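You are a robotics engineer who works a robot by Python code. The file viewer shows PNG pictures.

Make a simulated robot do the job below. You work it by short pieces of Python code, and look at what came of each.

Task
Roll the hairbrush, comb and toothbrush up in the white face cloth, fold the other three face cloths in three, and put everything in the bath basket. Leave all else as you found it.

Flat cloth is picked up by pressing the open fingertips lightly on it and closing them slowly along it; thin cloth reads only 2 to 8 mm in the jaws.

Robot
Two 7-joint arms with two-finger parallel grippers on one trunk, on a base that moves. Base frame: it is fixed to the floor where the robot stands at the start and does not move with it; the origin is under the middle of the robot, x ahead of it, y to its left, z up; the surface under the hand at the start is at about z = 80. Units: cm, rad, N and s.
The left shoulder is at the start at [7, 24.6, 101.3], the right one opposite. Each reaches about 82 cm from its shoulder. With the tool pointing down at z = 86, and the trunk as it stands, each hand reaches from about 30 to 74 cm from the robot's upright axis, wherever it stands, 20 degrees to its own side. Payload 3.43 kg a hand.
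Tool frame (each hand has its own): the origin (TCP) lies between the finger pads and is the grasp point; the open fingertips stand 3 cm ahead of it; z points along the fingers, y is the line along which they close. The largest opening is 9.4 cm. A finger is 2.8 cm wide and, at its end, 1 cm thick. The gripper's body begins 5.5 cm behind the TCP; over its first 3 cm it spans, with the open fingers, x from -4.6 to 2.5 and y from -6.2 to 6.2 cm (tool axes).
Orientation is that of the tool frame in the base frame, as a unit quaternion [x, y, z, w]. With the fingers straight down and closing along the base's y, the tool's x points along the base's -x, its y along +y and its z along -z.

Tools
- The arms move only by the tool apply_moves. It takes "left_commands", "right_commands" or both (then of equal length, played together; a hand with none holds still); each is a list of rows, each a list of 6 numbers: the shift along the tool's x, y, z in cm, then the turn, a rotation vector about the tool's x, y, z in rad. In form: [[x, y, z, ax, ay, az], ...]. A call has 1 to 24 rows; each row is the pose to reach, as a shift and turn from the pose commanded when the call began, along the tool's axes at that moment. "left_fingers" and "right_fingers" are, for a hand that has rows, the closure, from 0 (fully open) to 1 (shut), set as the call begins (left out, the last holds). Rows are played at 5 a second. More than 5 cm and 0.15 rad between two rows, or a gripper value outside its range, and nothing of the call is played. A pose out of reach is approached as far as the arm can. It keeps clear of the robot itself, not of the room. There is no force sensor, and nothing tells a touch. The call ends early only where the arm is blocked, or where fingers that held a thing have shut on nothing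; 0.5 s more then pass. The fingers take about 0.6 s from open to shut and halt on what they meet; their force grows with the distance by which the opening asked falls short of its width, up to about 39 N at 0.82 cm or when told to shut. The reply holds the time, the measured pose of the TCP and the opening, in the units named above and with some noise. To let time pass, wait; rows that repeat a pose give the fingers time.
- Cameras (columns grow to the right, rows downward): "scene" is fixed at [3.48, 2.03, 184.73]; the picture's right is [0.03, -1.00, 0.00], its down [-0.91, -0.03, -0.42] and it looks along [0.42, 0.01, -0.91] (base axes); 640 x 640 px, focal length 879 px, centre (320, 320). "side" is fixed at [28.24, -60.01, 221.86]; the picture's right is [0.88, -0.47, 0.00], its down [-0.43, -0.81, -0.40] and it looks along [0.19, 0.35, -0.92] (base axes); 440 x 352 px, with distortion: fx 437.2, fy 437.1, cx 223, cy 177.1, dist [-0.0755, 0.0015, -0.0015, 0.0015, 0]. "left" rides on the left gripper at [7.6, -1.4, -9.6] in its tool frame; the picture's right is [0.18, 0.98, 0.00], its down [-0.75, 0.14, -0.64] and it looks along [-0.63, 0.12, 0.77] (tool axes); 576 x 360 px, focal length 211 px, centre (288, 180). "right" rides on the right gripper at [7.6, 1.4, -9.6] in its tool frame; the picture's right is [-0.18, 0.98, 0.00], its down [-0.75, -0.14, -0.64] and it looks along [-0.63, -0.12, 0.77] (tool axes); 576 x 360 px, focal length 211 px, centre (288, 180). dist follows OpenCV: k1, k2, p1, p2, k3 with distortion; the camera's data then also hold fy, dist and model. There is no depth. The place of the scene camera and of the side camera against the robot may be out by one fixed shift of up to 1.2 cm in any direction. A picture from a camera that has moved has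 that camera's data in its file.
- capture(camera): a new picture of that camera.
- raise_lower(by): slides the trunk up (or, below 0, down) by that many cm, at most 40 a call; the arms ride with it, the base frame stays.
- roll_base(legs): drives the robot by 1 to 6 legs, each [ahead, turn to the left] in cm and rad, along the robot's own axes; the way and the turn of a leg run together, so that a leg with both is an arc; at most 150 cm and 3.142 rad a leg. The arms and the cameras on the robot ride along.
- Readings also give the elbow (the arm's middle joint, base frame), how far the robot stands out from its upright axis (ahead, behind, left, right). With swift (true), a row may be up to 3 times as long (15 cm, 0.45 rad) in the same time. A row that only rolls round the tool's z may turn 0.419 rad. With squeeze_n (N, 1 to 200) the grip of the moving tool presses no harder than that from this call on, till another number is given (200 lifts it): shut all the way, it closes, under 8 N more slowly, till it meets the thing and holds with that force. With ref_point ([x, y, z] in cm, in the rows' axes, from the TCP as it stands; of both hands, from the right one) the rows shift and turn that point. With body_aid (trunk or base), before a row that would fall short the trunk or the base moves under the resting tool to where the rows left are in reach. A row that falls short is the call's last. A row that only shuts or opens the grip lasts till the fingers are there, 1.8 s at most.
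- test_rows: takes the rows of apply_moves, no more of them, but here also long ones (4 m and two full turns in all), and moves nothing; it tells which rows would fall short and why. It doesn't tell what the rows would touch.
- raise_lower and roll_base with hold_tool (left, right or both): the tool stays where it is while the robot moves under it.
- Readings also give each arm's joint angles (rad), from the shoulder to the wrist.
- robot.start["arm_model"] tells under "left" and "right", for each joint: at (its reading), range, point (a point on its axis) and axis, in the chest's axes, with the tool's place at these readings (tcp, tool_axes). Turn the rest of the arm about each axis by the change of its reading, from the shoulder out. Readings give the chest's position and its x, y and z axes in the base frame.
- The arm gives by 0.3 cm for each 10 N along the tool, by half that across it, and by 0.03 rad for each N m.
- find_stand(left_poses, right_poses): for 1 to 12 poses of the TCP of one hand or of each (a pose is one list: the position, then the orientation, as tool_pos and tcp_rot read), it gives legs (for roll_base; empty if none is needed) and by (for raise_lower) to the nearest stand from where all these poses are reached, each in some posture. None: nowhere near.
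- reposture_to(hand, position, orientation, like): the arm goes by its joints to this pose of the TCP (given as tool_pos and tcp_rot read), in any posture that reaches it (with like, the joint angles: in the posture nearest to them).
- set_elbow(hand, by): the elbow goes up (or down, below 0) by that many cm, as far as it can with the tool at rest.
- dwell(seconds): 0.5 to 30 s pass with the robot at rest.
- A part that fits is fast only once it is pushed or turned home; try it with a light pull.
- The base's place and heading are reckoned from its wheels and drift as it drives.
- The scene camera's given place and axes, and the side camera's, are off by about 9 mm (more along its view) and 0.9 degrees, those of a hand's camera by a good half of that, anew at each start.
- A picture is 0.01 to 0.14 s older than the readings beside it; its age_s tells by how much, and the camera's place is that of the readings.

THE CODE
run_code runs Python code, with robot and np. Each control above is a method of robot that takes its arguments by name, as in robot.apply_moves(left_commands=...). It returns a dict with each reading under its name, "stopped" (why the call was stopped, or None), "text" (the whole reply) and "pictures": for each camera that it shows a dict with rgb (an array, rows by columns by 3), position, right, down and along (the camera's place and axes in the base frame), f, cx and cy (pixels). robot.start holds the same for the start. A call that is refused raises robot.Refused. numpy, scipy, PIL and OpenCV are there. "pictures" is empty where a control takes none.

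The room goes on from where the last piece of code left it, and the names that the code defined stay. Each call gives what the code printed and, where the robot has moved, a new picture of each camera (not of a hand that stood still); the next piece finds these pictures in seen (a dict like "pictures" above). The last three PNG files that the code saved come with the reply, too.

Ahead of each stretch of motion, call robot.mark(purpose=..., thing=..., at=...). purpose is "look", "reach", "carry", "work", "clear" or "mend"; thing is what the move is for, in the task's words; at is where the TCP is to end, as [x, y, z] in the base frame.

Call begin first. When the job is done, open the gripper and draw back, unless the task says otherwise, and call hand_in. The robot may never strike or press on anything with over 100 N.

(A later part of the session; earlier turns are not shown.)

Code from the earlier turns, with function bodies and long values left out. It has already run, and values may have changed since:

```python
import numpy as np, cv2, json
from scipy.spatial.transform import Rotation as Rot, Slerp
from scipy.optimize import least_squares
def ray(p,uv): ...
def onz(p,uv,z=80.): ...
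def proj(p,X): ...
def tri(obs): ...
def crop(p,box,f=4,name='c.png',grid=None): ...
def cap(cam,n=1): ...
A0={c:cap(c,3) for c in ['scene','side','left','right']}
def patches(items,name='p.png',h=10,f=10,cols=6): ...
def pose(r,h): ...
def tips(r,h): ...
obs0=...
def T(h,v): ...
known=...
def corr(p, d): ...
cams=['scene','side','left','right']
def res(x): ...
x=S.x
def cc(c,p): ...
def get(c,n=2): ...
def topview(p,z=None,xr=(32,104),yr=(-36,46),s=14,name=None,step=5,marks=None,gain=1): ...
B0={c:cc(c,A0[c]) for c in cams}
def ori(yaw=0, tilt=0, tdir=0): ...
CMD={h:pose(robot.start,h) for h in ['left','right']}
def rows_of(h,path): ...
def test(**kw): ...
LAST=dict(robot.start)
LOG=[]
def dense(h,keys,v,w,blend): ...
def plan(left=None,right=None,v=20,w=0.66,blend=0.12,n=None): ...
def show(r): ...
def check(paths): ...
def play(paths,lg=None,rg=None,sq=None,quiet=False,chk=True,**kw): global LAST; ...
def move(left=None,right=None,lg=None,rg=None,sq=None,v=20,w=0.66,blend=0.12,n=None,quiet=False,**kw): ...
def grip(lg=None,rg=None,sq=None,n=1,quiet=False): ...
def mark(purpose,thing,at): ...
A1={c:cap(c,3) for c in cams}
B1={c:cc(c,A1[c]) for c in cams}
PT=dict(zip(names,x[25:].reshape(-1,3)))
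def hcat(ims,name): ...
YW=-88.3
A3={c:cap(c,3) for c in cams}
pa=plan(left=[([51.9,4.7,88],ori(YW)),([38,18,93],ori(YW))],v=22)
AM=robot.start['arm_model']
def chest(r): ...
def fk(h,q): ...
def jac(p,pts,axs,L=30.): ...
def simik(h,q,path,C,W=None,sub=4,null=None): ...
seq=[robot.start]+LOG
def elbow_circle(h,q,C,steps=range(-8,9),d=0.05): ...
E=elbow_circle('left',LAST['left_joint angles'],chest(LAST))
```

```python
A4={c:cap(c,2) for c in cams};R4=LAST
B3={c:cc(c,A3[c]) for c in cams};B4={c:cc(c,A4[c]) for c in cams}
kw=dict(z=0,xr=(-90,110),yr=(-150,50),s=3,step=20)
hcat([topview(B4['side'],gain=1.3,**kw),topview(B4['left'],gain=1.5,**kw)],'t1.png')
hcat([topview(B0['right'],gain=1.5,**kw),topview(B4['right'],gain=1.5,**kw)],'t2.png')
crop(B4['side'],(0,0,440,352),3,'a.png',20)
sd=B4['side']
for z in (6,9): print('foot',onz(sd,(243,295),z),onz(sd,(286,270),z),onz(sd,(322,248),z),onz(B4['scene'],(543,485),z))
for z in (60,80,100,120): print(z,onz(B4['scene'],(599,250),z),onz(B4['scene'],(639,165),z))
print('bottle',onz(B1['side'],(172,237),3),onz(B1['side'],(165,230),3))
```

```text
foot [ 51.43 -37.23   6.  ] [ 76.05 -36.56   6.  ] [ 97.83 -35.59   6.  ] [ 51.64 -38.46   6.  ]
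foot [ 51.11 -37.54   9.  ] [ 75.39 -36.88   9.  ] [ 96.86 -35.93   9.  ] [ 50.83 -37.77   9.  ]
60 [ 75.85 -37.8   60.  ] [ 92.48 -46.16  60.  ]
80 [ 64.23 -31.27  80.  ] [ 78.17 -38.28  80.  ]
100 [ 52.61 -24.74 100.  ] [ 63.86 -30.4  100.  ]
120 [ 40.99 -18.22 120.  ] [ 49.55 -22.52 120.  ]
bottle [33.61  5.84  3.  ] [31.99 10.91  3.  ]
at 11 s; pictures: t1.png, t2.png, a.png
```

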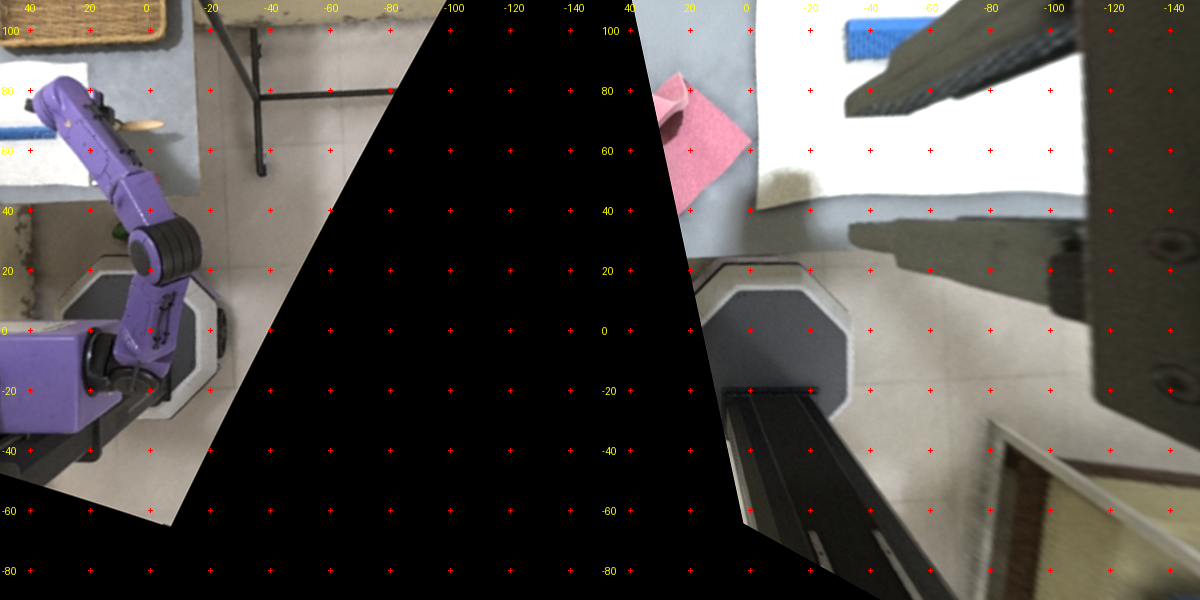

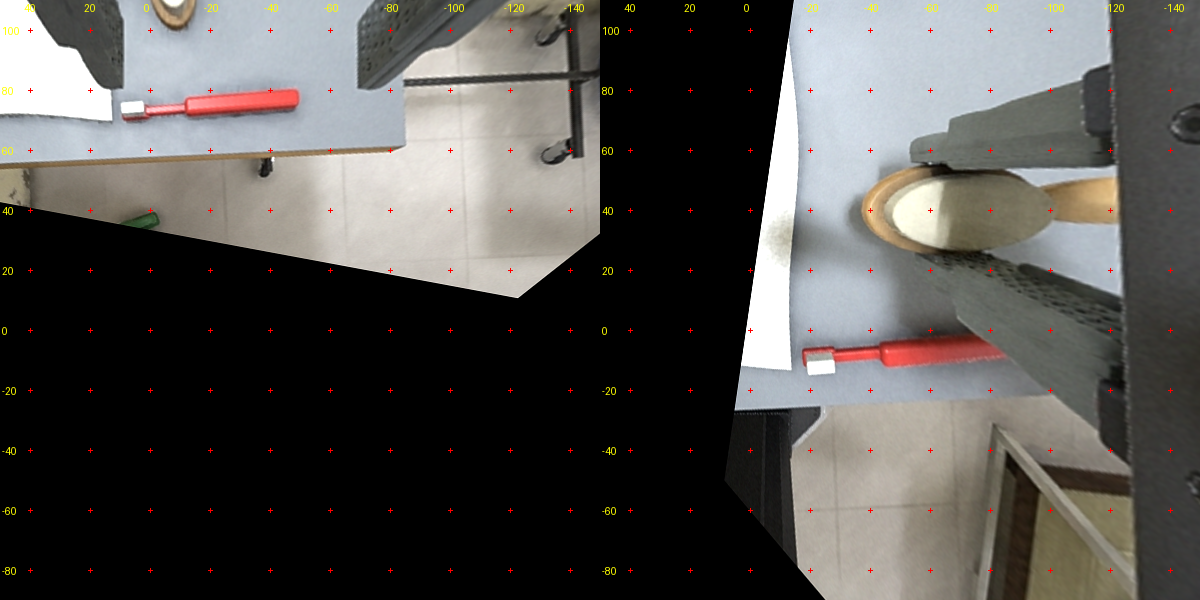

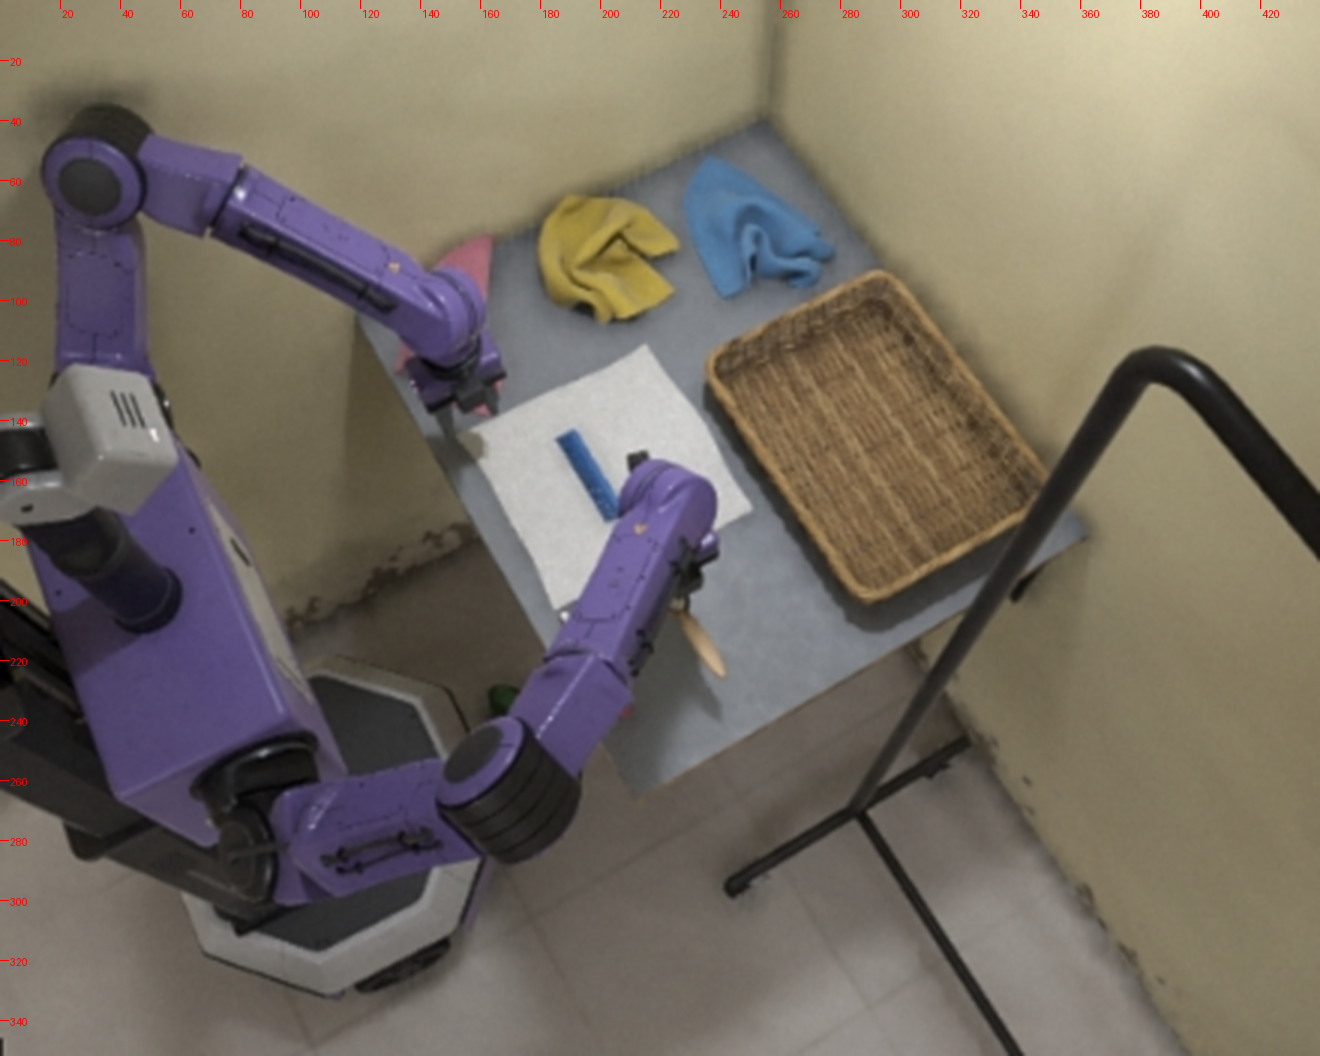

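```python
mark('mend','left elbow off the wall',CMD['left'][0])
r=robot.set_elbow(hand='left',by=1.2);LAST=r;LOG.append(r);show(r)
if r['stands out'][2]<39.5 and not r['stopped']:
    mark('carry','hairbrush',[63.8,-26.3,90])
    r=robot.roll_base(legs=[[0,-1.145],[24.2,0],[0,1.337]]);LAST=r;LOG.append(r);print(r['text'])
```

```text
t=11.8 
 left: [41.59 14.5  91.63] err [ 0.04  0.12 -0.02] rot 0.2 gap 4.4 elbow [17.7, 31.0, 127.7] q [ 2.85  0.27  0.45  2.07 -0.14 -1.12 -0.58]
 right: [ 52.01 -14.47  90.02] err [0.01 0.03 0.02] rot 0.5 gap 3.7 elbow [27.3, -34.3, 119.9] q [ 2.39  0.41  0.71  1.65  1.94  1.4  -1.26] 
 chest [0.03, 0.01, 101.35] base [-0.19, -0.03, -0.006] out [57.0, 27.0, 38.0, 42.0] 
time: 20.2
left_tool_pos: [47.64, -0.76, 91.63]
left_tcp_rot: [0.621, 0.784, 0.0, 0.0]
left_finger_gap: 4.4
left_joint angles: [2.847, 0.267, 0.452, 2.068, -0.14, -1.126, -0.583]
left_elbow: [21.0, 10.7, 127.6]
right_tool_pos: [63.59, -27.06, 89.98]
right_tcp_rot: [0.62, 0.785, -0.003, 0.001]
right_finger_gap: 3.7
right_joint angles: [2.389, 0.405, 0.71, 1.646, 1.939, 1.405, -1.26]
right_elbow: [43.3, -51.4, 119.8]
trunk travel left (down, up): [-59.4, 24.6]
robot x, y, heading: [9.84, -23.09, 0.194]
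stands out: [57.0, 27.0, 38.0, 42.0]
chest position: [9.75, -23.17, 101.35]
chest axes: [[0.9804, 0.1968, -0.0002], [-0.1968, 0.9804, 0.0001], [0.0002, 0.0, 1.0]]
at 20 s; pictures: scene, right, left, side
```

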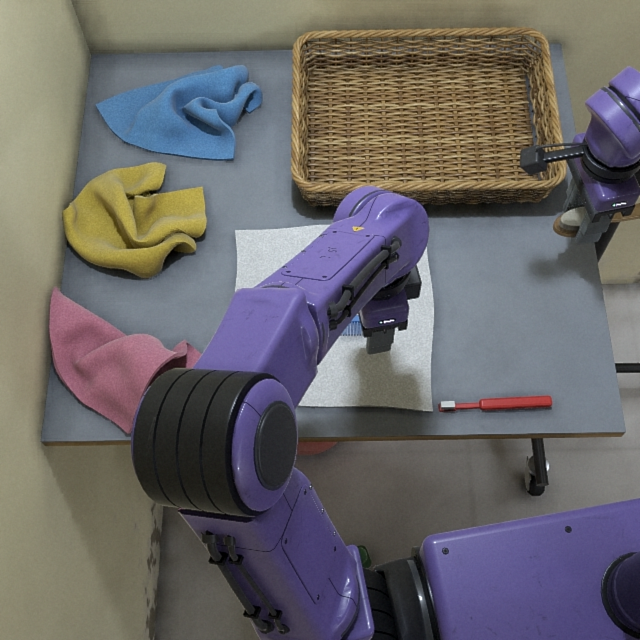

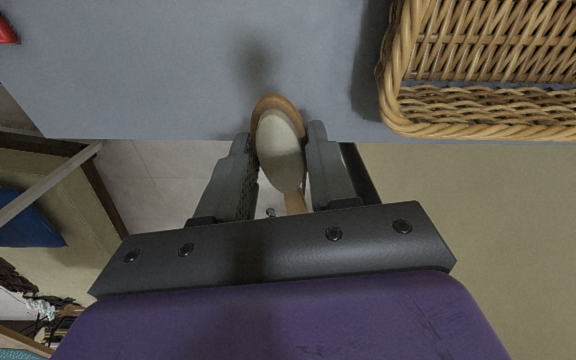

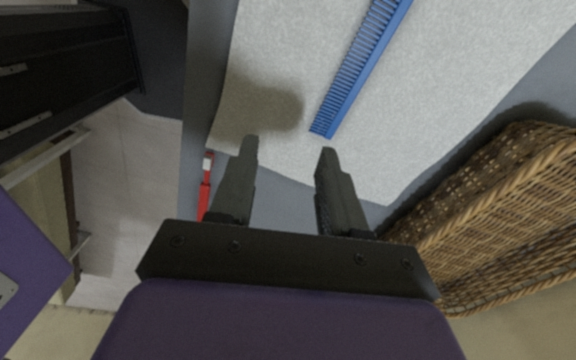

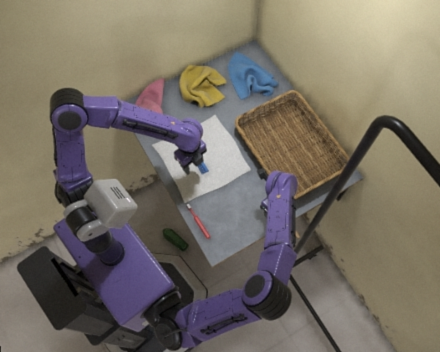

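```python
R5=LAST
for h in ['left','right']: CMD[h]=pose(LAST,h)
A5={c:cap(c,3) for c in cams};B5={c:cc(c,A5[c]) for c in cams}
for n,Xk in dict(cNR=(50.7,-1.8,80.7),cFR=(53.4,-1.7,80.7),cNL=(50.3,11.2,80.7),cFL=(53.1,11.3,80.7)).items(): PT[n]=np.array(Xk)
it=[]
for n in ['wNR','wFR','tNR','tbhead','tbend','cNR','cFR']:
    for lab,p in [('scene4',B4['scene']),('right4',B4['right']),('left3',B3['left']),('left5',B5['left']),('right5',B5['right'])]:
        uv=proj(p,PT[n])[0]
        if 0<uv[0]<p['rgb'].shape[1] and 0<uv[1]<p['rgb'].shape[0] and (PT[n]-p['position'])@p['along']>0: it.append((n+' '+lab,p,uv))
for h in ['left','right']:
    p_,R_=pose(R5,h);g=R5[h+'_finger_gap']/2
    for sx in (1.4,-1.4): it.append((h+' tip',B5['scene'],proj(B5['scene'],p_+R_.apply([sx,-g-1,3]))[0]))
patches(it,h=16,f=6)
```

```text
at 20 s; pictures: p.png
```

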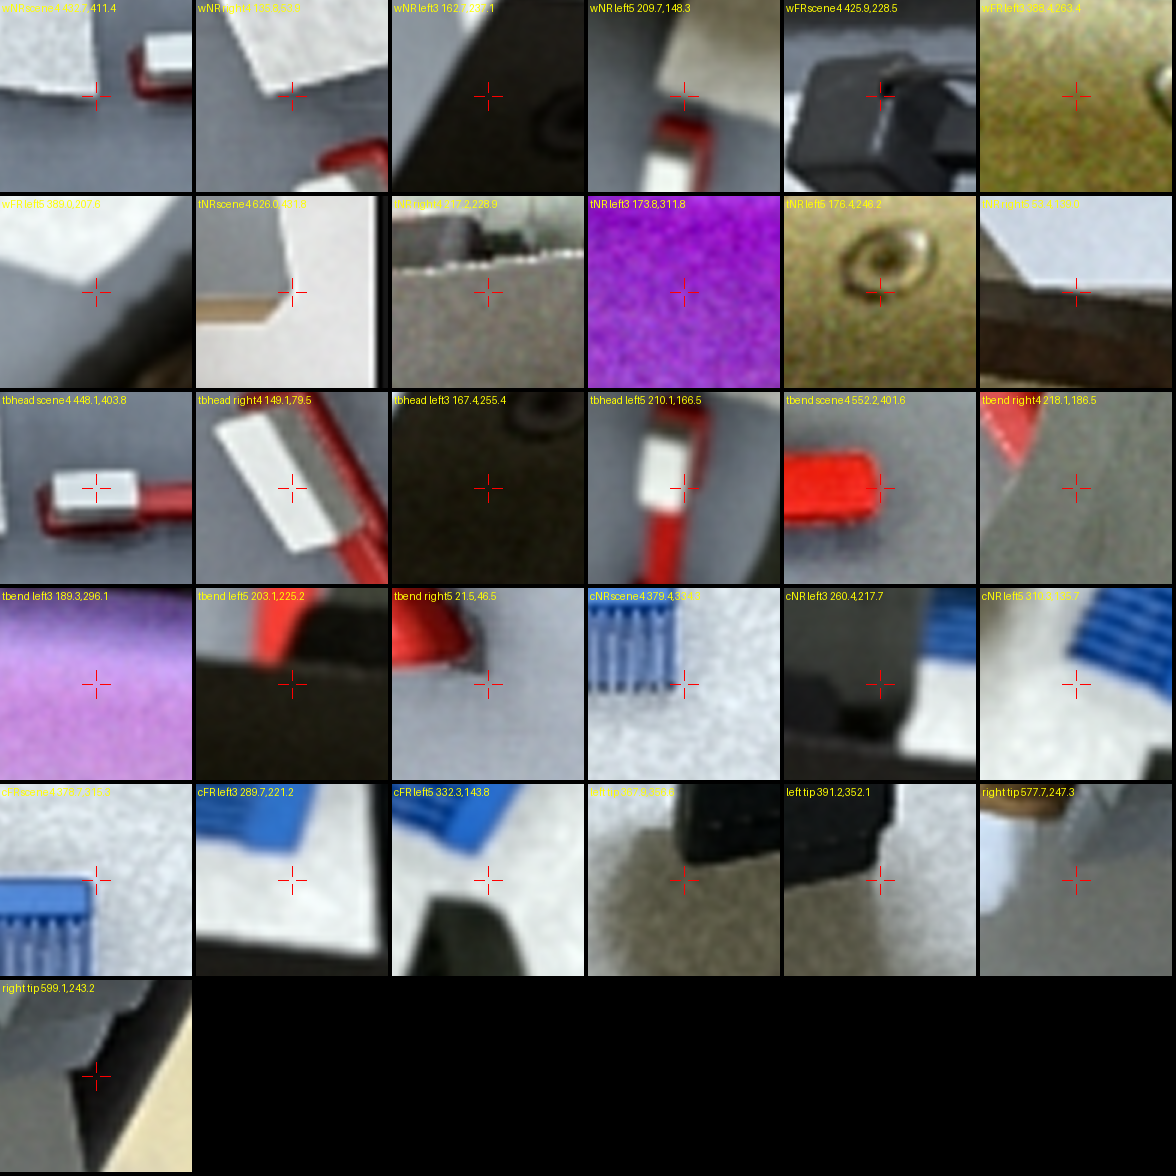

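```python
PICS={}
for k,(Aa,Bb) in {0:(A0,B0),1:(A1,B1),3:(A3,B3),4:(A4,B4),5:(A5,B5)}.items():
    for c in cams: PICS[c+str(k)]=(c,Aa[c],k>=5 and c in('left','right'),Bb[c])
OBS={n:{c+'0':uv for c,uv in o.items()} for n,o in obs0.items()}
def add(n,pic,d): OBS.setdefault(n,{})[pic]=tuple(proj(PICS[pic][3],PT[n])[0]+np.array(d))
for n,pic,d in [('wNR','right4',(-4.3,-.2)),('wNR','left5',(-4.7,-1.3)),('wFR','left5',(-1.7,-.8)),('tNR','right5',(-7.5,-.7)),('tbhead','right4',(-2.5,-.7)),('tbhead','left5',(-3.5,-2.3)),
 ('cNR','scene4',(-1.3,1)),('cNR','left5',(-1.7,-4.5)),('cFR','scene4',(-.8,0)),('cFR','left3',(.8,-4.7)),('cFR','left5',(-2.3,-3.8)),
 ('wFL','right0',(.6,1.1)),('wFL','right1',(1.1,1.6)),('btip','right1',(-.5,1.1)),('yelA','scene1',(1.5,-.75)),('yelA','left0',(-.5,.5)),('yelA','left1',(-.75,1.6)),('yelA','right0',(1,1.75)),('yelA','right1',(.6,2.25)),
 ('combNL','scene1',(.1,-.1)),('combNL','left0',(.25,-1.5)),('combNL','left1',(.25,.1))]: add(n,pic,d)
KN=[(c+'0',X,uv,False) for c,X,uv in known]
for h,ds in (('left',[(.3,-2.3),(-.7,-1.7)]),('right',[(-1,-2.7),(0,-1.3)])):
    p_,R_=pose(R5,h);g=R5[h+'_finger_gap']/2
    for sx,d in zip((1.4,-1.4),ds):
        Xk=p_+R_.apply([sx,-g-1,3]);KN.append(('scene5',p_+R_.apply([sx*0.95,-g-0.9,3]),proj(B5['scene'],Xk)[0]+d,True))
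zp={'wFL':.35,'wFR':.35,'wNL':.35,'wNR':.35,'tNR':0,'tFR':0,'combNL':.35}
nm=list(OBS);BC=np.array([9.8,-23.1,0])
def odo(o):
    R=Rot.from_euler('z',o[2]).as_matrix();return R,BC+np.r_[o[:2],0]-R@BC
def tf(p,R,t):
    q=dict(p);q['position']=R@p['position']+t
    for k in ['right','down','along']: q[k]=R@p[k]
    return q
def res2(x):
    Ro,to=odo(x[25:28]);zt=x[24];X=x[28:].reshape(-1,3);r=[];C={}
    for k,(c,p,after,_) in PICS.items():
        q=corr({kk:v for kk,v in p.items() if kk!='rgb'},x[6*cams.index(c):][:6]);C[k]=tf(q,Ro,to) if after else q
    for i,c in enumerate(cams):
        sp,sr=((1.0,0.012) if i<2 else (0.45,0.007))
        r+=list(x[6*i:6*i+3]/sp)+list(x[6*i+3:6*i+6]/sr)
    r+=[(zt-79.95)/0.08,x[25]/0.7,x[26]/0.7,x[27]/0.015]
    for n,Xi in zip(nm,X):
        for k,uv in OBS[n].items(): r+=list((proj(C[k],Xi)[0]-uv)/(0.6 if k[0]=='s' else 1.0))
        if n in zp: r.append((Xi[2]-zt-zp[n])/0.1)
    for k,Xk,uv,after in KN: r+=list((proj(C[k],Ro@Xk+to if after else Xk)[0]-uv)/(1.2 if k[0]=='s' else 2.))
    return np.array(r)
x0=np.r_[x[:24],79.95,0,0,0,np.concatenate([PT[n] for n in nm])]
S=least_squares(res2,x0,loss='soft_l1');x2=S.x
print(S.cost,len(S.fun),'zt',x2[24],'odo',x2[25:27],np.degrees(x2[27]))
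CAL={c:x2[6*i:6*i+6] for i,c in enumerate(cams)}
for c in cams: print(c,CAL[c][:3],np.degrees(CAL[c][3:]))
Ro,to=odo(x2[25:28]);Ri,ti=Ro.T,-Ro.T@to
for n,Xi in zip(nm,x2[28:].reshape(-1,3)): print(n,Ri@Xi+ti)
print(S.fun[28:])
def cc(c,p):
    q=corr(p,CAL[c]);return tf(q,Ri,ti) if c in('scene','side') else q
B5={c:cc(c,A5[c]) for c in cams};S4=cc('scene',A4['scene'])
kw=dict(xr=(36,70),yr=(-26,20),s=13,step=2,z=80.6)
hcat([topview(S4,**kw),topview(B5['left'],**kw)],'t.png')
```

```text
18.787513632298136 165 zt 79.81413988565104 odo [ 0.32 -0.05] 0.06810187234309832
scene [0.02 0.39 1.12] [ 0.93 -1.2   0.34]
side [-0.23 -0.11  0.54] [-0.08 -0.09 -0.49]
left [ 0.08 -0.62 -0.86] [-0.07 -0.46  0.11]
right [ 0.44  0.19 -0.06] [-0.01  0.17 -0.52]
wFL [66.05 18.17 80.17]
wFR [66.82 -8.01 80.15]
wNL [39.63 17.65 80.15]
wNR [40.38 -8.43 80.13]
tNR [ 38.52 -31.98  79.77]
tFR [100.37 -29.23  79.8 ]
btip [ 63.04 -11.52  80.32]
tbend [ 42.12 -23.21  80.14]
pinkc [44.61 18.03 79.75]
tbhead [ 41.1  -10.21  80.95]
bristle [ 51.27 -13.12  81.47]
cNR [50.49 -1.58 80.4 ]
cFR [53.23 -1.54 80.52]
yelA [72.93 23.18 80.37]
combNL [48.96 25.45 80.16]
[-0.19 -0.13  0.47  0.55 -0.21 -0.02 -0.04 -0.07  0.21 -0.18  0.02 -0.4  -0.03  0.74 -0.21 -0.4  -0.47 -0.08  0.16 -0.13  0.16 -0.11 -0.61 -0.3  -0.12 -0.43
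 -0.17 -0.06 -0.27 -0.27  0.37  0.31  0.44 -0.32  0.09 -0.7  -1.56 -0.5  -0.68 -0.28  0.01 -0.12 -0.44  0.31  0.11 -0.11 -1.27 -0.12  0.15 -0.22 -0.05  0.58
 -0.07  0.07  0.61 -0.24  0.18  0.56  0.07 -0.02  0.53  0.91 -0.06 -0.11 -0.15  0.34 -0.18 -0.02  0.1  -0.53  0.06  0.1   0.26  0.49 -0.01  0.34  0.47  0.18
  0.3   0.46  0.05 -0.13 -0.12 -0.15 -0.01  0.63  0.18  0.21  0.51  0.16 -0.4  -0.04 -0.05 -0.09 -0.41 -0.25 -0.7   0.09  0.33  0.13 -0.04 -0.02  0.12  0.6
 -0.09 -0.37 -0.02  0.12 -0.43 -0.37 -0.87  0.31 -0.65 -0.42  0.02  0.54  0.37 -0.73  0.08 -0.04  0.42  1.65  0.49  0.62  0.25 -0.68  0.55  0.32  0.67  0.26
 -0.54  0.07 -0.84  1.06  0.3  -0.68 -0.7 ]
at 20 s; pictures: t.png
```

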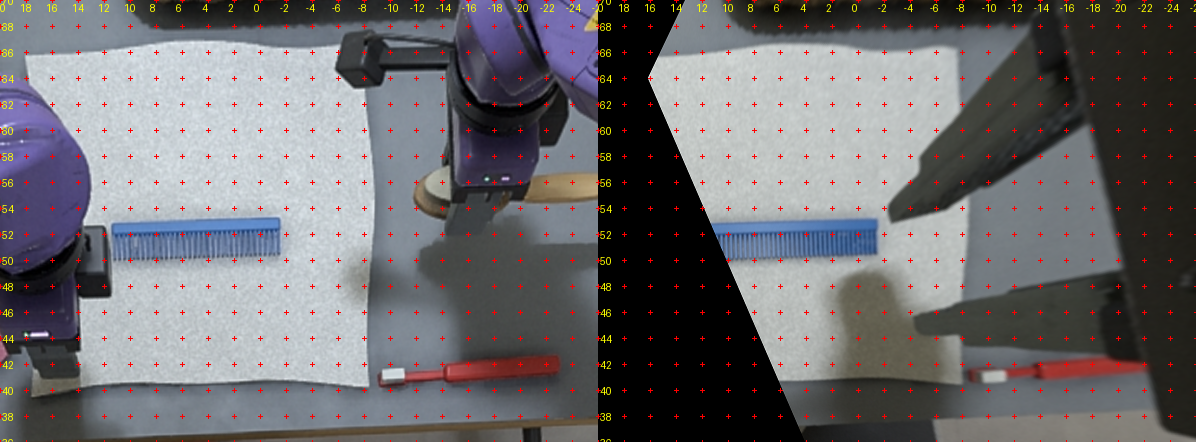

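```python
def segd(a,b,c,d):
    t=np.linspace(0,1,12)[:,None];P=a+(b-a)*t;Q=c+(d-c)*t
    return np.min(np.linalg.norm(P[:,None]-Q[None],axis=2))
def caps(h,q,C):
    p,R,pts,axs=fk(h,q);W=lambda v:C[1]@v+C[0];Tt=lambda v:W(p+R@np.array(v,float))
    sy=-1.4 if h=='left' else 1.4
    return [('upper',W(pts[1]),W(pts[3]),6.7),('fore',W(pts[3]),W(pts[5]),5.5),('wrist',W(pts[5]),Tt([0,0,-13]),5.8),
            ('body',Tt([-1,-3.2,-8.5]),Tt([-1,3.2,-8.5]),3.8),('cam',Tt([7.8,sy,-10.5]),Tt([3,0,-13]),2.3),('fing',Tt([0,0,-5]),Tt([0,0,2]),2.)]
def predict(paths,q0=None,verbose=True):
    C=chest(LAST);N=len(next(iter(paths.values())));Q={}
    for h in ['left','right']:
        q=q0[h] if q0 else LAST[h+'_joint angles']
        Q[h]=simik(h,q,paths[h],C,sub=3) if h in paths else [(np.array(q),None,0)]*N
    wall=99;arm=(99,'');low=(199,'')
    for i in range(N):
        L,Rr=caps('left',Q['left'][i][0],C),caps('right',Q['right'][i][0],C)
        for n_,a,b,rad in L:
            for v in (a,b): wall=min(wall,39.5+0.04*(v[0]-36)-v[1]-rad)
            for m_,c,d,r2 in Rr: arm=min(arm,(segd(a,b,c,d)-rad-r2,n_+'-'+m_))
        for n_,a,b,rad in L+Rr:
            if n_!='fing':
                for v in (a,b):
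                    if v[0]>36-rad and v[1]>-32-rad: low=min(low,(v[2]-rad,n_))
    s=f'rows {N} wall {wall:.1f} arms {arm[0]:.1f} {arm[1]} low {low[0]:.1f} {low[1]}'
    for h in paths:
        q=np.array([o[0] for o in Q[h]]);rg=np.array(AM[h]['range']);m=np.minimum(q-rg[:,0],rg[:,1]-q).min(0)
        s+=f'\n  {h} end q {q[-1]} elbow {Q[h][-1][1]} margin {m.min():.2f} j{m.argmin()+1} min|j6| {np.abs(q[:,5]).min():.2f} err {max(o[2] for o in Q[h]):.2f}'
    if verbose: print(s)
    return dict(wall=wall,arm=arm[0],q={h:Q[h][-1][0] for h in Q})
_check=check
def check(paths):
    t=_check(paths)
    if 'left' in paths:
        w=predict(paths,verbose=False)
        if w['wall']<1.5: return 'wall %.1f'%w['wall']
    return t
pa=plan(left=[([38,22,91.5],ori(YW))],right=[([55,-8,90],ori(YW)),([51.9,9.3,88],ori(YW)),([51.9,9.3,83.85],ori(YW))],v=18)
pl=plan(left=[([38,22,91.5],ori(YW))],v=18)['left'];N=len(pa['right']);pa['left']=(pl+[pl[-1]]*N)[:N]
w=predict(pa);print(check(pa))
```

```text
rows 14 wall 7.5 arms 6.2 body-wrist low 88.8 body
  left end q [ 3.33  0.73 -0.26  2.19 -0.47 -1.35 -1.1 ] elbow [  6.66  21.6  122.58] margin -0.37 j1 min|j6| 1.13 err 0.00
  right end q [ 1.79 -0.78  0.73  0.28  2.03  1.79 -1.02] elbow [ 36.05 -20.84 103.35] margin -0.44 j2 min|j6| 1.38 err 0.56
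right hand would fall short: row 11, 12, 13, 14 (row 11: the arm would meet the robot's body; short by 1.9 cm and 0.0 rad; no clear posture reaches the last pose from here; with body_aid the robot looks for a place from which the rows are in reach)
at 20 s; pictures: scene, side
```

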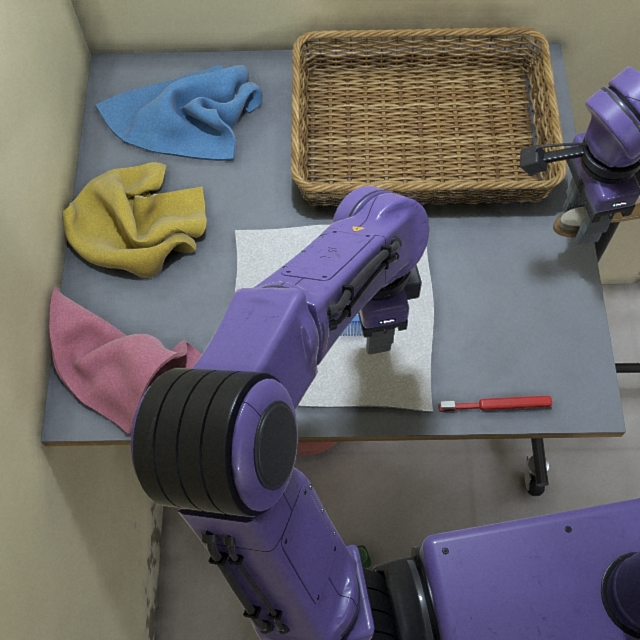

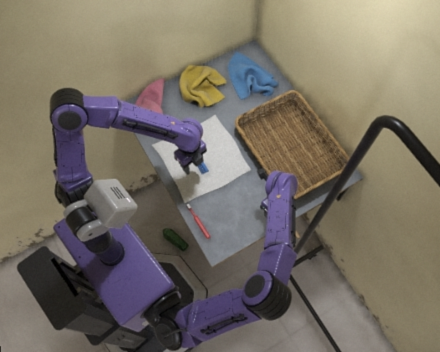

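```python
def tst(h,keys,**kw):
    pa=plan(**{h:keys},**kw);return _check(pa)
for P,yw in [((51.9,7),YW),((51.9,5),YW),((49.3,4.4),YW),((49.3,2),YW),((42.6,-5.3),YW),((65.3,-4.7),YW),((44,-5),YW)]:
    print(P,tst('right',[([55,-12,90],ori(YW)),([P[0],P[1],88],ori(yw)),([P[0],P[1],83.5],ori(yw))])[:260])
print('turned',tst('right',[([55,-14,90],ori(-175)),([51.9,0.2,88],ori(YW-180)),([51.9,0.2,83.8],ori(YW-180))])[:260])
print('left',tst('left',[([38,22,91.5],ori(YW))]),tst('left',[([38,22,91.5],ori(YW)),([42,14.7,83],ori(YW))]))
```

```text
(51.9, 7) right hand would fall short: row 8, 9, 10, 11, 12, 13 (row 8: the arm would meet the other arm; short by 3.8 cm and 0.0 rad; no clear posture reaches the last pose from here; it does with the base 20.0 cm ahead and 0.0 to the left; with body_aid the robot look
(51.9, 5) right hand would fall short: row 7, 8, 9, 10, 11, 12 (row 7: the arm would meet the other arm; short by 1.2 cm and 0.0 rad; no clear posture reaches the last pose from here; it does with the base 20.0 cm ahead and 0.0 to the left; it does with the tool turned 
(49.3, 4.4) right hand would fall short: row 7, 8, 9, 10, 11, 12 (row 7: the arm would meet the other arm; short by 1.7 cm and 0.0 rad; no clear posture reaches the last pose from here; it does with the base 20.0 cm ahead and 0.0 to the left; with body_aid the robot looks
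(49.3, 2) right hand would fall short: row 7, 8, 9, 10, 11, 12 (row 7: the arm would meet the other arm; short by 0.6 cm and 0.0 rad; the last pose is in reach with the trunk moved by 20.0 cm; with body_aid the robot looks for a place from which the rows are in reach)
(42.6, -5.3) right hand would fall short: row 7, 8, 9, 10, 11 (row 7: the arm would meet the other arm; short by 1.8 cm and 0.0 rad; the last pose is in reach with the trunk moved by 20.0 cm; with body_aid the robot looks for a place from which the rows are in reach)
(65.3, -4.7) every row is in reach
(44, -5) right hand would fall short: row 7, 8, 9, 10, 11 (row 7: the arm would meet the other arm; short by 1.3 cm and 0.0 rad; the last pose is in reach with the trunk moved by 20.0 cm; with body_aid the robot looks for a place from which the rows are in reach)
turned right hand would fall short: row 18, 19, 20, 21, 22, 23, 24 (row 18: the arm would meet the robot's body; short by 2.2 cm and 0.244 rad; the last pose is in reach with the trunk moved by 20.0 cm; with body_aid the robot looks for a place from which the rows ar
left every row is in reach every row is in reach
at 20 s; pictures: scene, side
```

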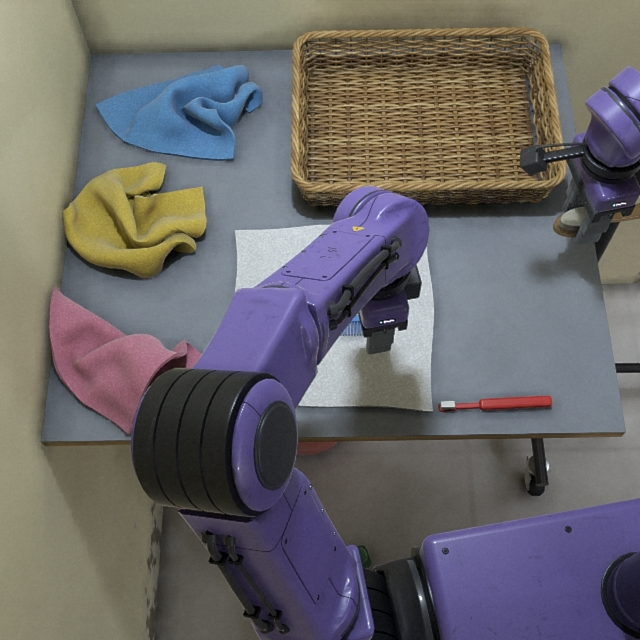

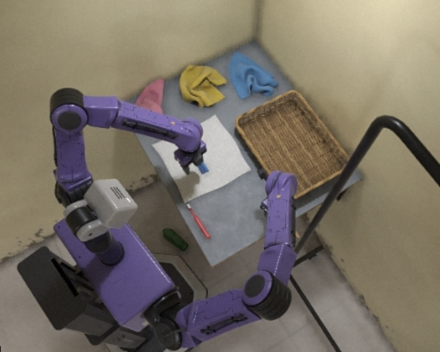

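```python
def both(pl,pr,delay_l=0,delay_r=0):
    pl=[CMD['left']]*delay_l+pl;pr=[CMD['right']]*delay_r+pr
    N=max(len(pl),len(pr));return {'left':(pl+[pl[-1]]*N)[:N],'right':(pr+[pr[-1]]*N)[:N]}
pl=plan(left=[([42,24,91.5],ori(YW))],v=20)['left']
def tst2(keys,**kw): return _check(both(pl,plan(right=keys,**kw)['right']))
for P,yw in [((51.9,7),YW),((51.9,5),YW),((51.9,3),YW),((49.3,4.4),YW),((49.3,2),YW),((49.3,0),YW),((42.6,-5.3),YW),((44,-5),YW)]:
    print(P,tst2([([55,-12,90],ori(YW)),([P[0],P[1],88],ori(yw)),([P[0],P[1],83.5],ori(yw))])[:200])
```

```text
(51.9, 7) right hand would fall short: row 11, 12, 13 (row 11: joint 2 at its end (1 is at the shoulder); short by 1.8 cm and 0.0 rad; no clear posture reaches the last pose from here; it does with the base 20.
(51.9, 5) every row is in reach
(51.9, 3) every row is in reach
(49.3, 4.4) every row is in reach
(49.3, 2) every row is in reach
(49.3, 0) every row is in reach
(42.6, -5.3) every row is in reach
(44, -5) every row is in reach
at 20 s; pictures: scene, side
```

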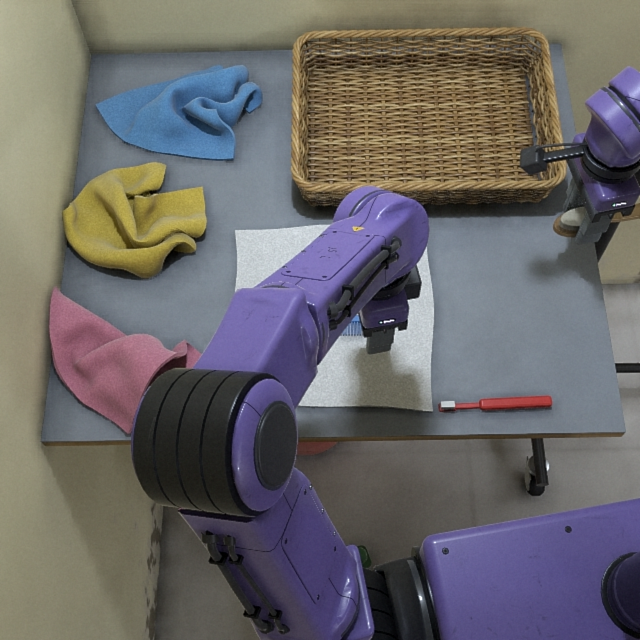

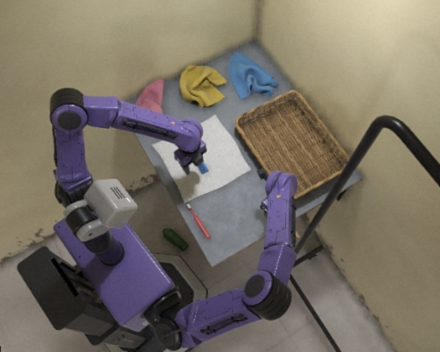

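```python
def tip(P,R): return (np.array(P,float)-R.apply([0,0,3]),R)
Rb=ori(YW,8,90)
pr=plan(right=[([56,-12,90],ori(YW)),tip([51.8,7.9,85.5],Rb),tip([51.8,7.9,80.9],Rb)],v=16)['right']
pa=both(pl,pr);print(check(pa));predict(pa)
mark('carry','hairbrush',pr[-1][0])
r=play(pa)
```

```text
every row is in reach
rows 15 wall 5.6 arms 6.3 body-cam low 88.3 body
  left end q [ 3.15  0.76 -0.15  2.02 -0.45 -1.37 -1.13] elbow [ 10.51  22.68 122.14] margin -0.18 j1 min|j6| 1.13 err 0.00
  right end q [ 2.   -0.49  0.95  0.87  2.08  1.36 -0.71] elbow [ 40.9  -26.07 109.98] margin -0.08 j2 min|j6| 1.36 err 0.00
t=24.3 
 left: [42.05 24.04 91.47] err [ 0.05  0.04 -0.03] rot 0.3 gap 4.4 elbow [9.7, 31.1, 105.5] q [ 2.94  1.45  0.41  2.02 -0.65 -2.11 -0.52]
 right: [51.74  7.54 83.93] err [-0.06  0.06  0.06] rot 0.2 gap 3.7 elbow [43.7, -27.6, 105.2] q [ 1.75 -0.39  1.36  0.86  1.42  1.59 -0.66] 
 chest [9.73, -23.14, 101.33] base [9.84, -23.09, 0.192] out [53.0, 27.0, 60.0, 32.0]
at 24 s; pictures: scene, right, left, side
```

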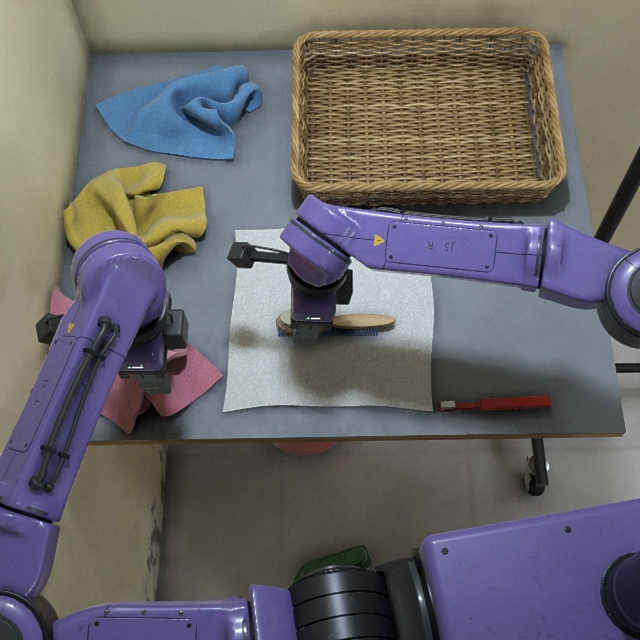

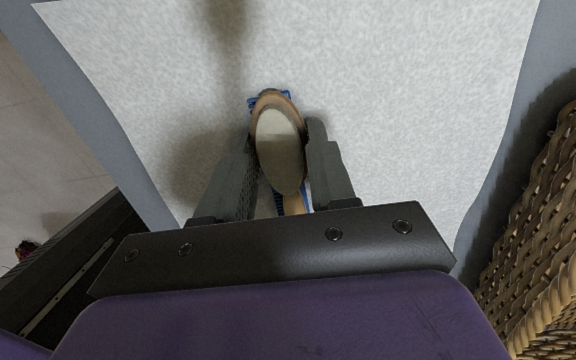

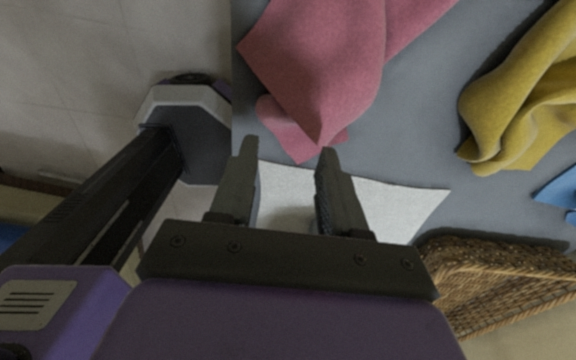

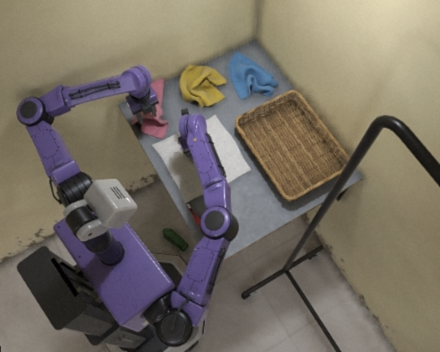

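```python
def simik(h,q,path,C,W=None,sub=4,null=None):
    c0,Cm=C;q=np.array(q,float);out=[];rg=np.array(AM[h]['range']);lo,hi=rg[:,0]+0.015,rg[:,1]-0.025
    p,R,_,_=fk(h,q);pp,Rp=p,Rot.from_matrix(R)
    for P,Rw in path:
        pt=Cm.T@(np.array(P)-c0);Rt=Rot.from_matrix(Cm.T)*Rw
        for s in np.arange(1,sub+1)/sub:
            pi=pp+(pt-pp)*s;Ri_=Rp*Rot.from_rotvec((Rp.inv()*Rt).as_rotvec()*s)
            for it in range(3):
                p,R,pts,axs=fk(h,q);J=jac(p,pts,axs)
                e=np.r_[pi-p,(Ri_*Rot.from_matrix(R).inv()).as_rotvec()*30]
                W=np.ones(7)
                for k in range(3):
                    JW=J*W; dq=JW.T@np.linalg.solve(JW@J.T+0.3*np.eye(6),e)
                    bad=((q>=hi-1e-6)&(dq>0))|((q<=lo+1e-6)&(dq<0))
                    if not bad.any(): break
                    W[bad]=0
                q=np.clip(q+dq,lo,hi)
        pp,Rp=pt,Rt;p,R,pts,axs=fk(h,q)
        out.append((q.copy(),Cm@pts[3]+c0,np.linalg.norm(p-pt)))
    return out
w=predict(pa,q0={h:R5[h+'_joint angles'] for h in pa})
A6={c:get(c,2) for c in cams}
mark('clear','hairbrush',[49,2,87])
grip(rg=5.2,quiet=True)
Rt_=ori(-85.5)
pa=plan(right=[tip([51.8,7.7,85],Rb),([47,-8,89],Rt_),([41.75,-15.9,87],Rt_)],v=20)
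mark('reach','toothbrush',[41.75,-15.9,83])
predict(pa);r=play(pa)
a=get('right');hcat([topview(a,z=80.6,xr=(34,60),yr=(-28,14),s=16,step=2,gain=1.2),topview(get('scene'),z=81,xr=(34,60),yr=(-14,20),s=16,step=2)],'t.png')
```

```text
rows 15 wall 0.6 arms 6.3 body-cam low 88.3 body
  left end q [ 2.94  1.46  0.42  2.02 -0.65 -2.12 -0.51] elbow [  9.61  31.14 105.2 ] margin 0.03 j1 min|j6| 1.13 err 0.00
  right end q [ 1.76 -0.39  1.33  0.87  1.47  1.57 -0.66] elbow [ 43.64 -27.61 105.59] margin 0.02 j2 min|j6| 1.37 err 0.00
rows 10 wall 0.6 arms 6.5 body-cam low 89.4 body
  right end q [ 1.96  0.37  1.4   2.09  1.39  1.64 -0.28] elbow [ 48.53 -48.3  111.66] margin 0.02 j2 min|j6| 1.61 err 0.00
t=27.3 
 left: [42.06 24.03 91.47] err [ 0.06  0.03 -0.03] rot 0.3 gap 4.4 elbow [9.7, 31.1, 105.5] q [ 2.95  1.45  0.41  2.02 -0.64 -2.11 -0.52]
 right: [ 41.71 -15.87  87.05] err [-0.04  0.03  0.05] rot 0.2 gap 5.22 elbow [48.7, -48.3, 111.1] q [ 1.94  0.37  1.42  2.1   1.36  1.67 -0.28] 
 chest [9.73, -23.15, 101.31] base [9.84, -23.09, 0.192] out [47.0, 27.0, 60.0, 38.0]
at 27 s; pictures: scene, right, side, t.png
```

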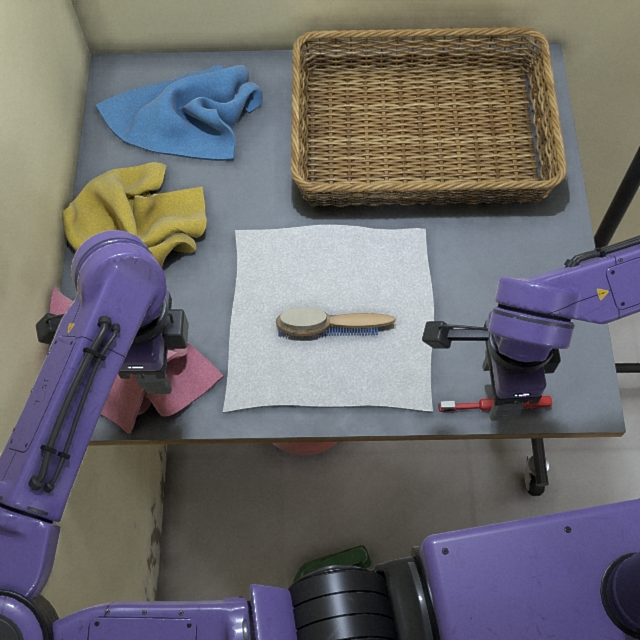

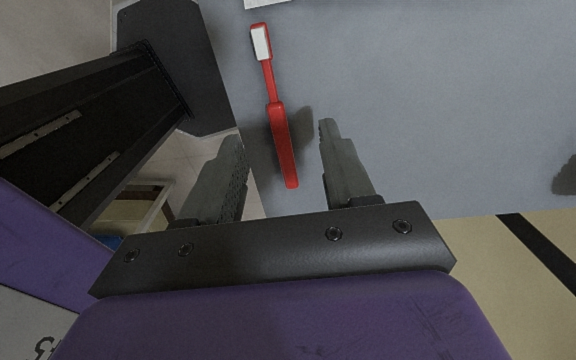

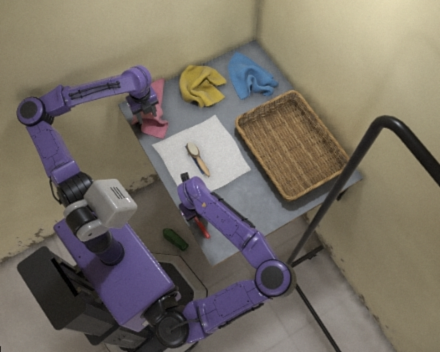

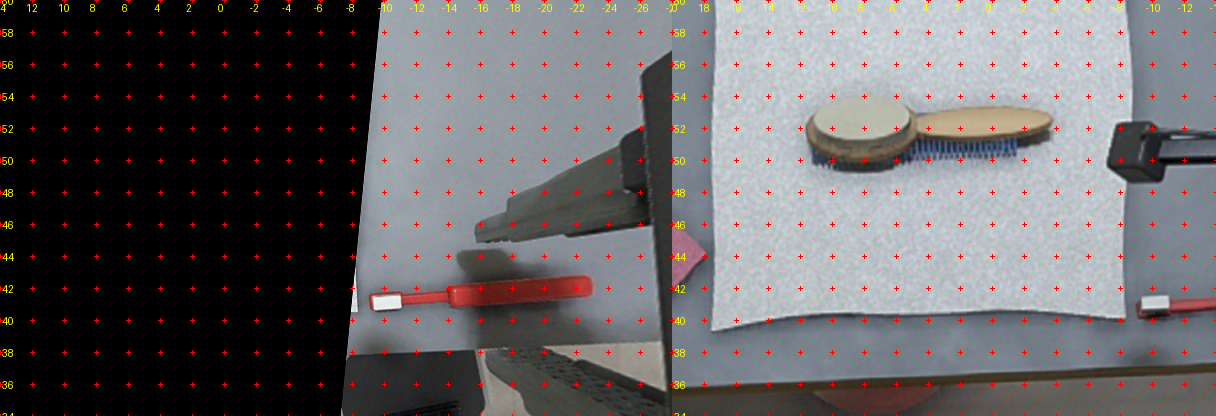

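```python
move(right=[([41.72,-16.5,83.1],ori(-85.8))],rg=3.6,v=12,quiet=True)
r=grip(rg=0,sq=15)
assert 0.8<r['right_finger_gap']<2
mark('carry','toothbrush',[49.4,3.1,83.75])
pa=plan(right=[([41.9,-16.2,87],ori(-85.8)),([48.8,2,87.5],ori(YW)),([49.4,3.1,86],ori(YW)),([49.4,3.1,83.75],ori(YW))],v=16)
predict(pa);r=play(pa)
```

```text
t=30.4 
 left: [42.06 24.03 91.46] err [ 0.06  0.03 -0.04] rot 0.3 gap 4.4 elbow [9.7, 31.1, 105.5] q [ 2.95  1.45  0.41  2.02 -0.64 -2.11 -0.52]
 right: [ 41.71 -16.49  83.09] err [-0.01  0.01 -0.01] rot 0.3 gap 1.33 elbow [49.3, -48.4, 109.3] q [ 1.88  0.37  1.35  2.13  1.29  1.6  -0.22] 
 chest [9.73, -23.14, 101.31] base [9.84, -23.09, 0.192] out [47.0, 27.0, 60.0, 39.0] 
rows 11 wall 0.6 arms 8.1 body-cam low 88.5 body
  right end q [ 1.8  -0.29  1.34  1.09  1.39  1.7  -0.59] elbow [ 45.1  -29.94 106.9 ] margin 0.11 j2 min|j6| 1.61 err 0.00
t=33.0 
 left: [42.02 23.99 91.51] err [ 0.02 -0.01  0.01] rot 0.3 gap 4.4 elbow [9.7, 31.1, 105.5] q [ 2.95  1.45  0.41  2.02 -0.64 -2.11 -0.52]
 right: [49.38  3.12 83.9 ] err [-0.02  0.02  0.15] rot 0.1 gap 1.33 elbow [45.1, -30.0, 107.0] q [ 1.81 -0.29  1.34  1.09  1.4   1.7  -0.59] 
 chest [9.69, -23.17, 101.32] base [9.84, -23.09, 0.192] out [50.0, 27.0, 60.0, 31.0]
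at 33 s; pictures: scene, right, side
```

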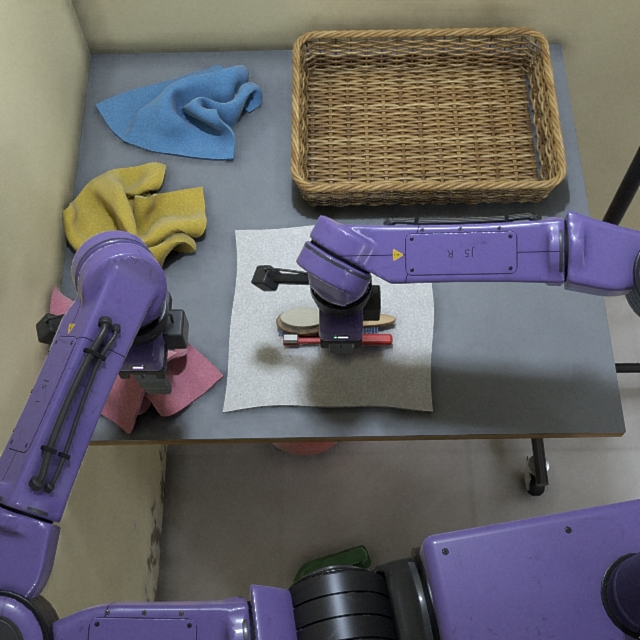

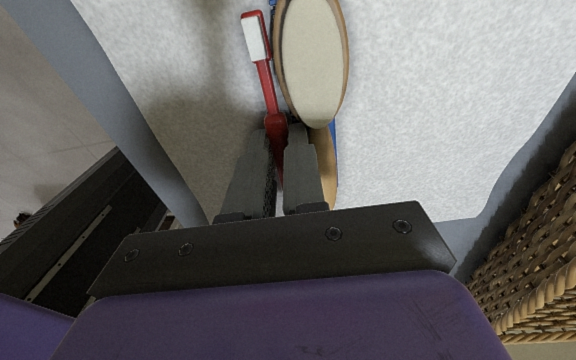

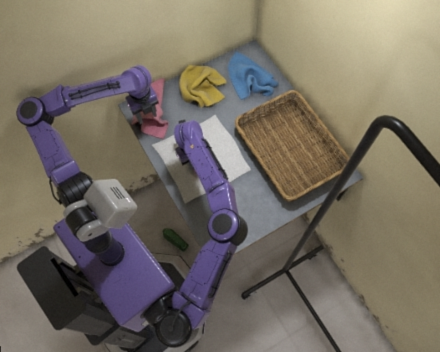

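```python
mark('clear','toothbrush',[49.2,3.1,87])
grip(rg=2.0,quiet=True)
pr=plan(right=[([49.2,3.1,87],ori(YW)),([42.55,-5.3,87],ori(YW)),([42.55,-5.3,85.5],ori(YW))],v=16)['right']
pl=plan(left=[([42.2,17,89],ori(YW)),([42.1,14.7,85.5],ori(YW))],v=12)['left']
pa=both(pl,pr,delay_l=2);w=predict(pa);print(_check(pa))
assert w['wall']>0.4
mark('reach','white face cloth, near edge',[42.1,14.7,83.1])
r=play({h:v[:2] for h,v in pa.items()},chk=False,quiet=True) if False else play(pa,lg=2.8,chk=False)
kw=dict(z=80.35,xr=(34,58),yr=(-14,22),s=16,step=2)
hcat([topview(get('left'),**kw),topview(get('right'),gain=1.2,**kw)],'t.png')
```

```text
rows 9 wall 0.6 arms 4.4 wrist-cam low 89.3 body
  left end q [ 2.71  1.27  0.47  2.23 -0.83 -1.7  -0.44] elbow [ 12.76  30.41 109.03] margin 0.02 j1 min|j6| 1.70 err 0.00
  right end q [ 1.88  0.01  1.41  1.69  1.36  1.66 -0.28] elbow [ 48.11 -37.99 109.76] margin 0.12 j2 min|j6| 1.66 err 0.00
every row is in reach
t=36.1 
 left: [42.12 14.71 85.5 ] err [0.02 0.01 0.  ] rot 0.3 gap 2.81 elbow [12.9, 30.8, 107.4] q [ 2.58  1.33  0.6   2.23 -0.84 -1.77 -0.41]
 right: [42.56 -5.31 85.49] err [ 0.01 -0.01 -0.01] rot 0.2 gap 2.04 elbow [48.2, -38.0, 109.8] q [ 1.88  0.01  1.41  1.7   1.36  1.66 -0.27] 
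 chest [9.74, -23.14, 101.41] base [9.84, -23.09, 0.192] out [45.0, 27.0, 60.0, 31.0]
at 36 s; pictures: scene, right, left, side, t.png
```

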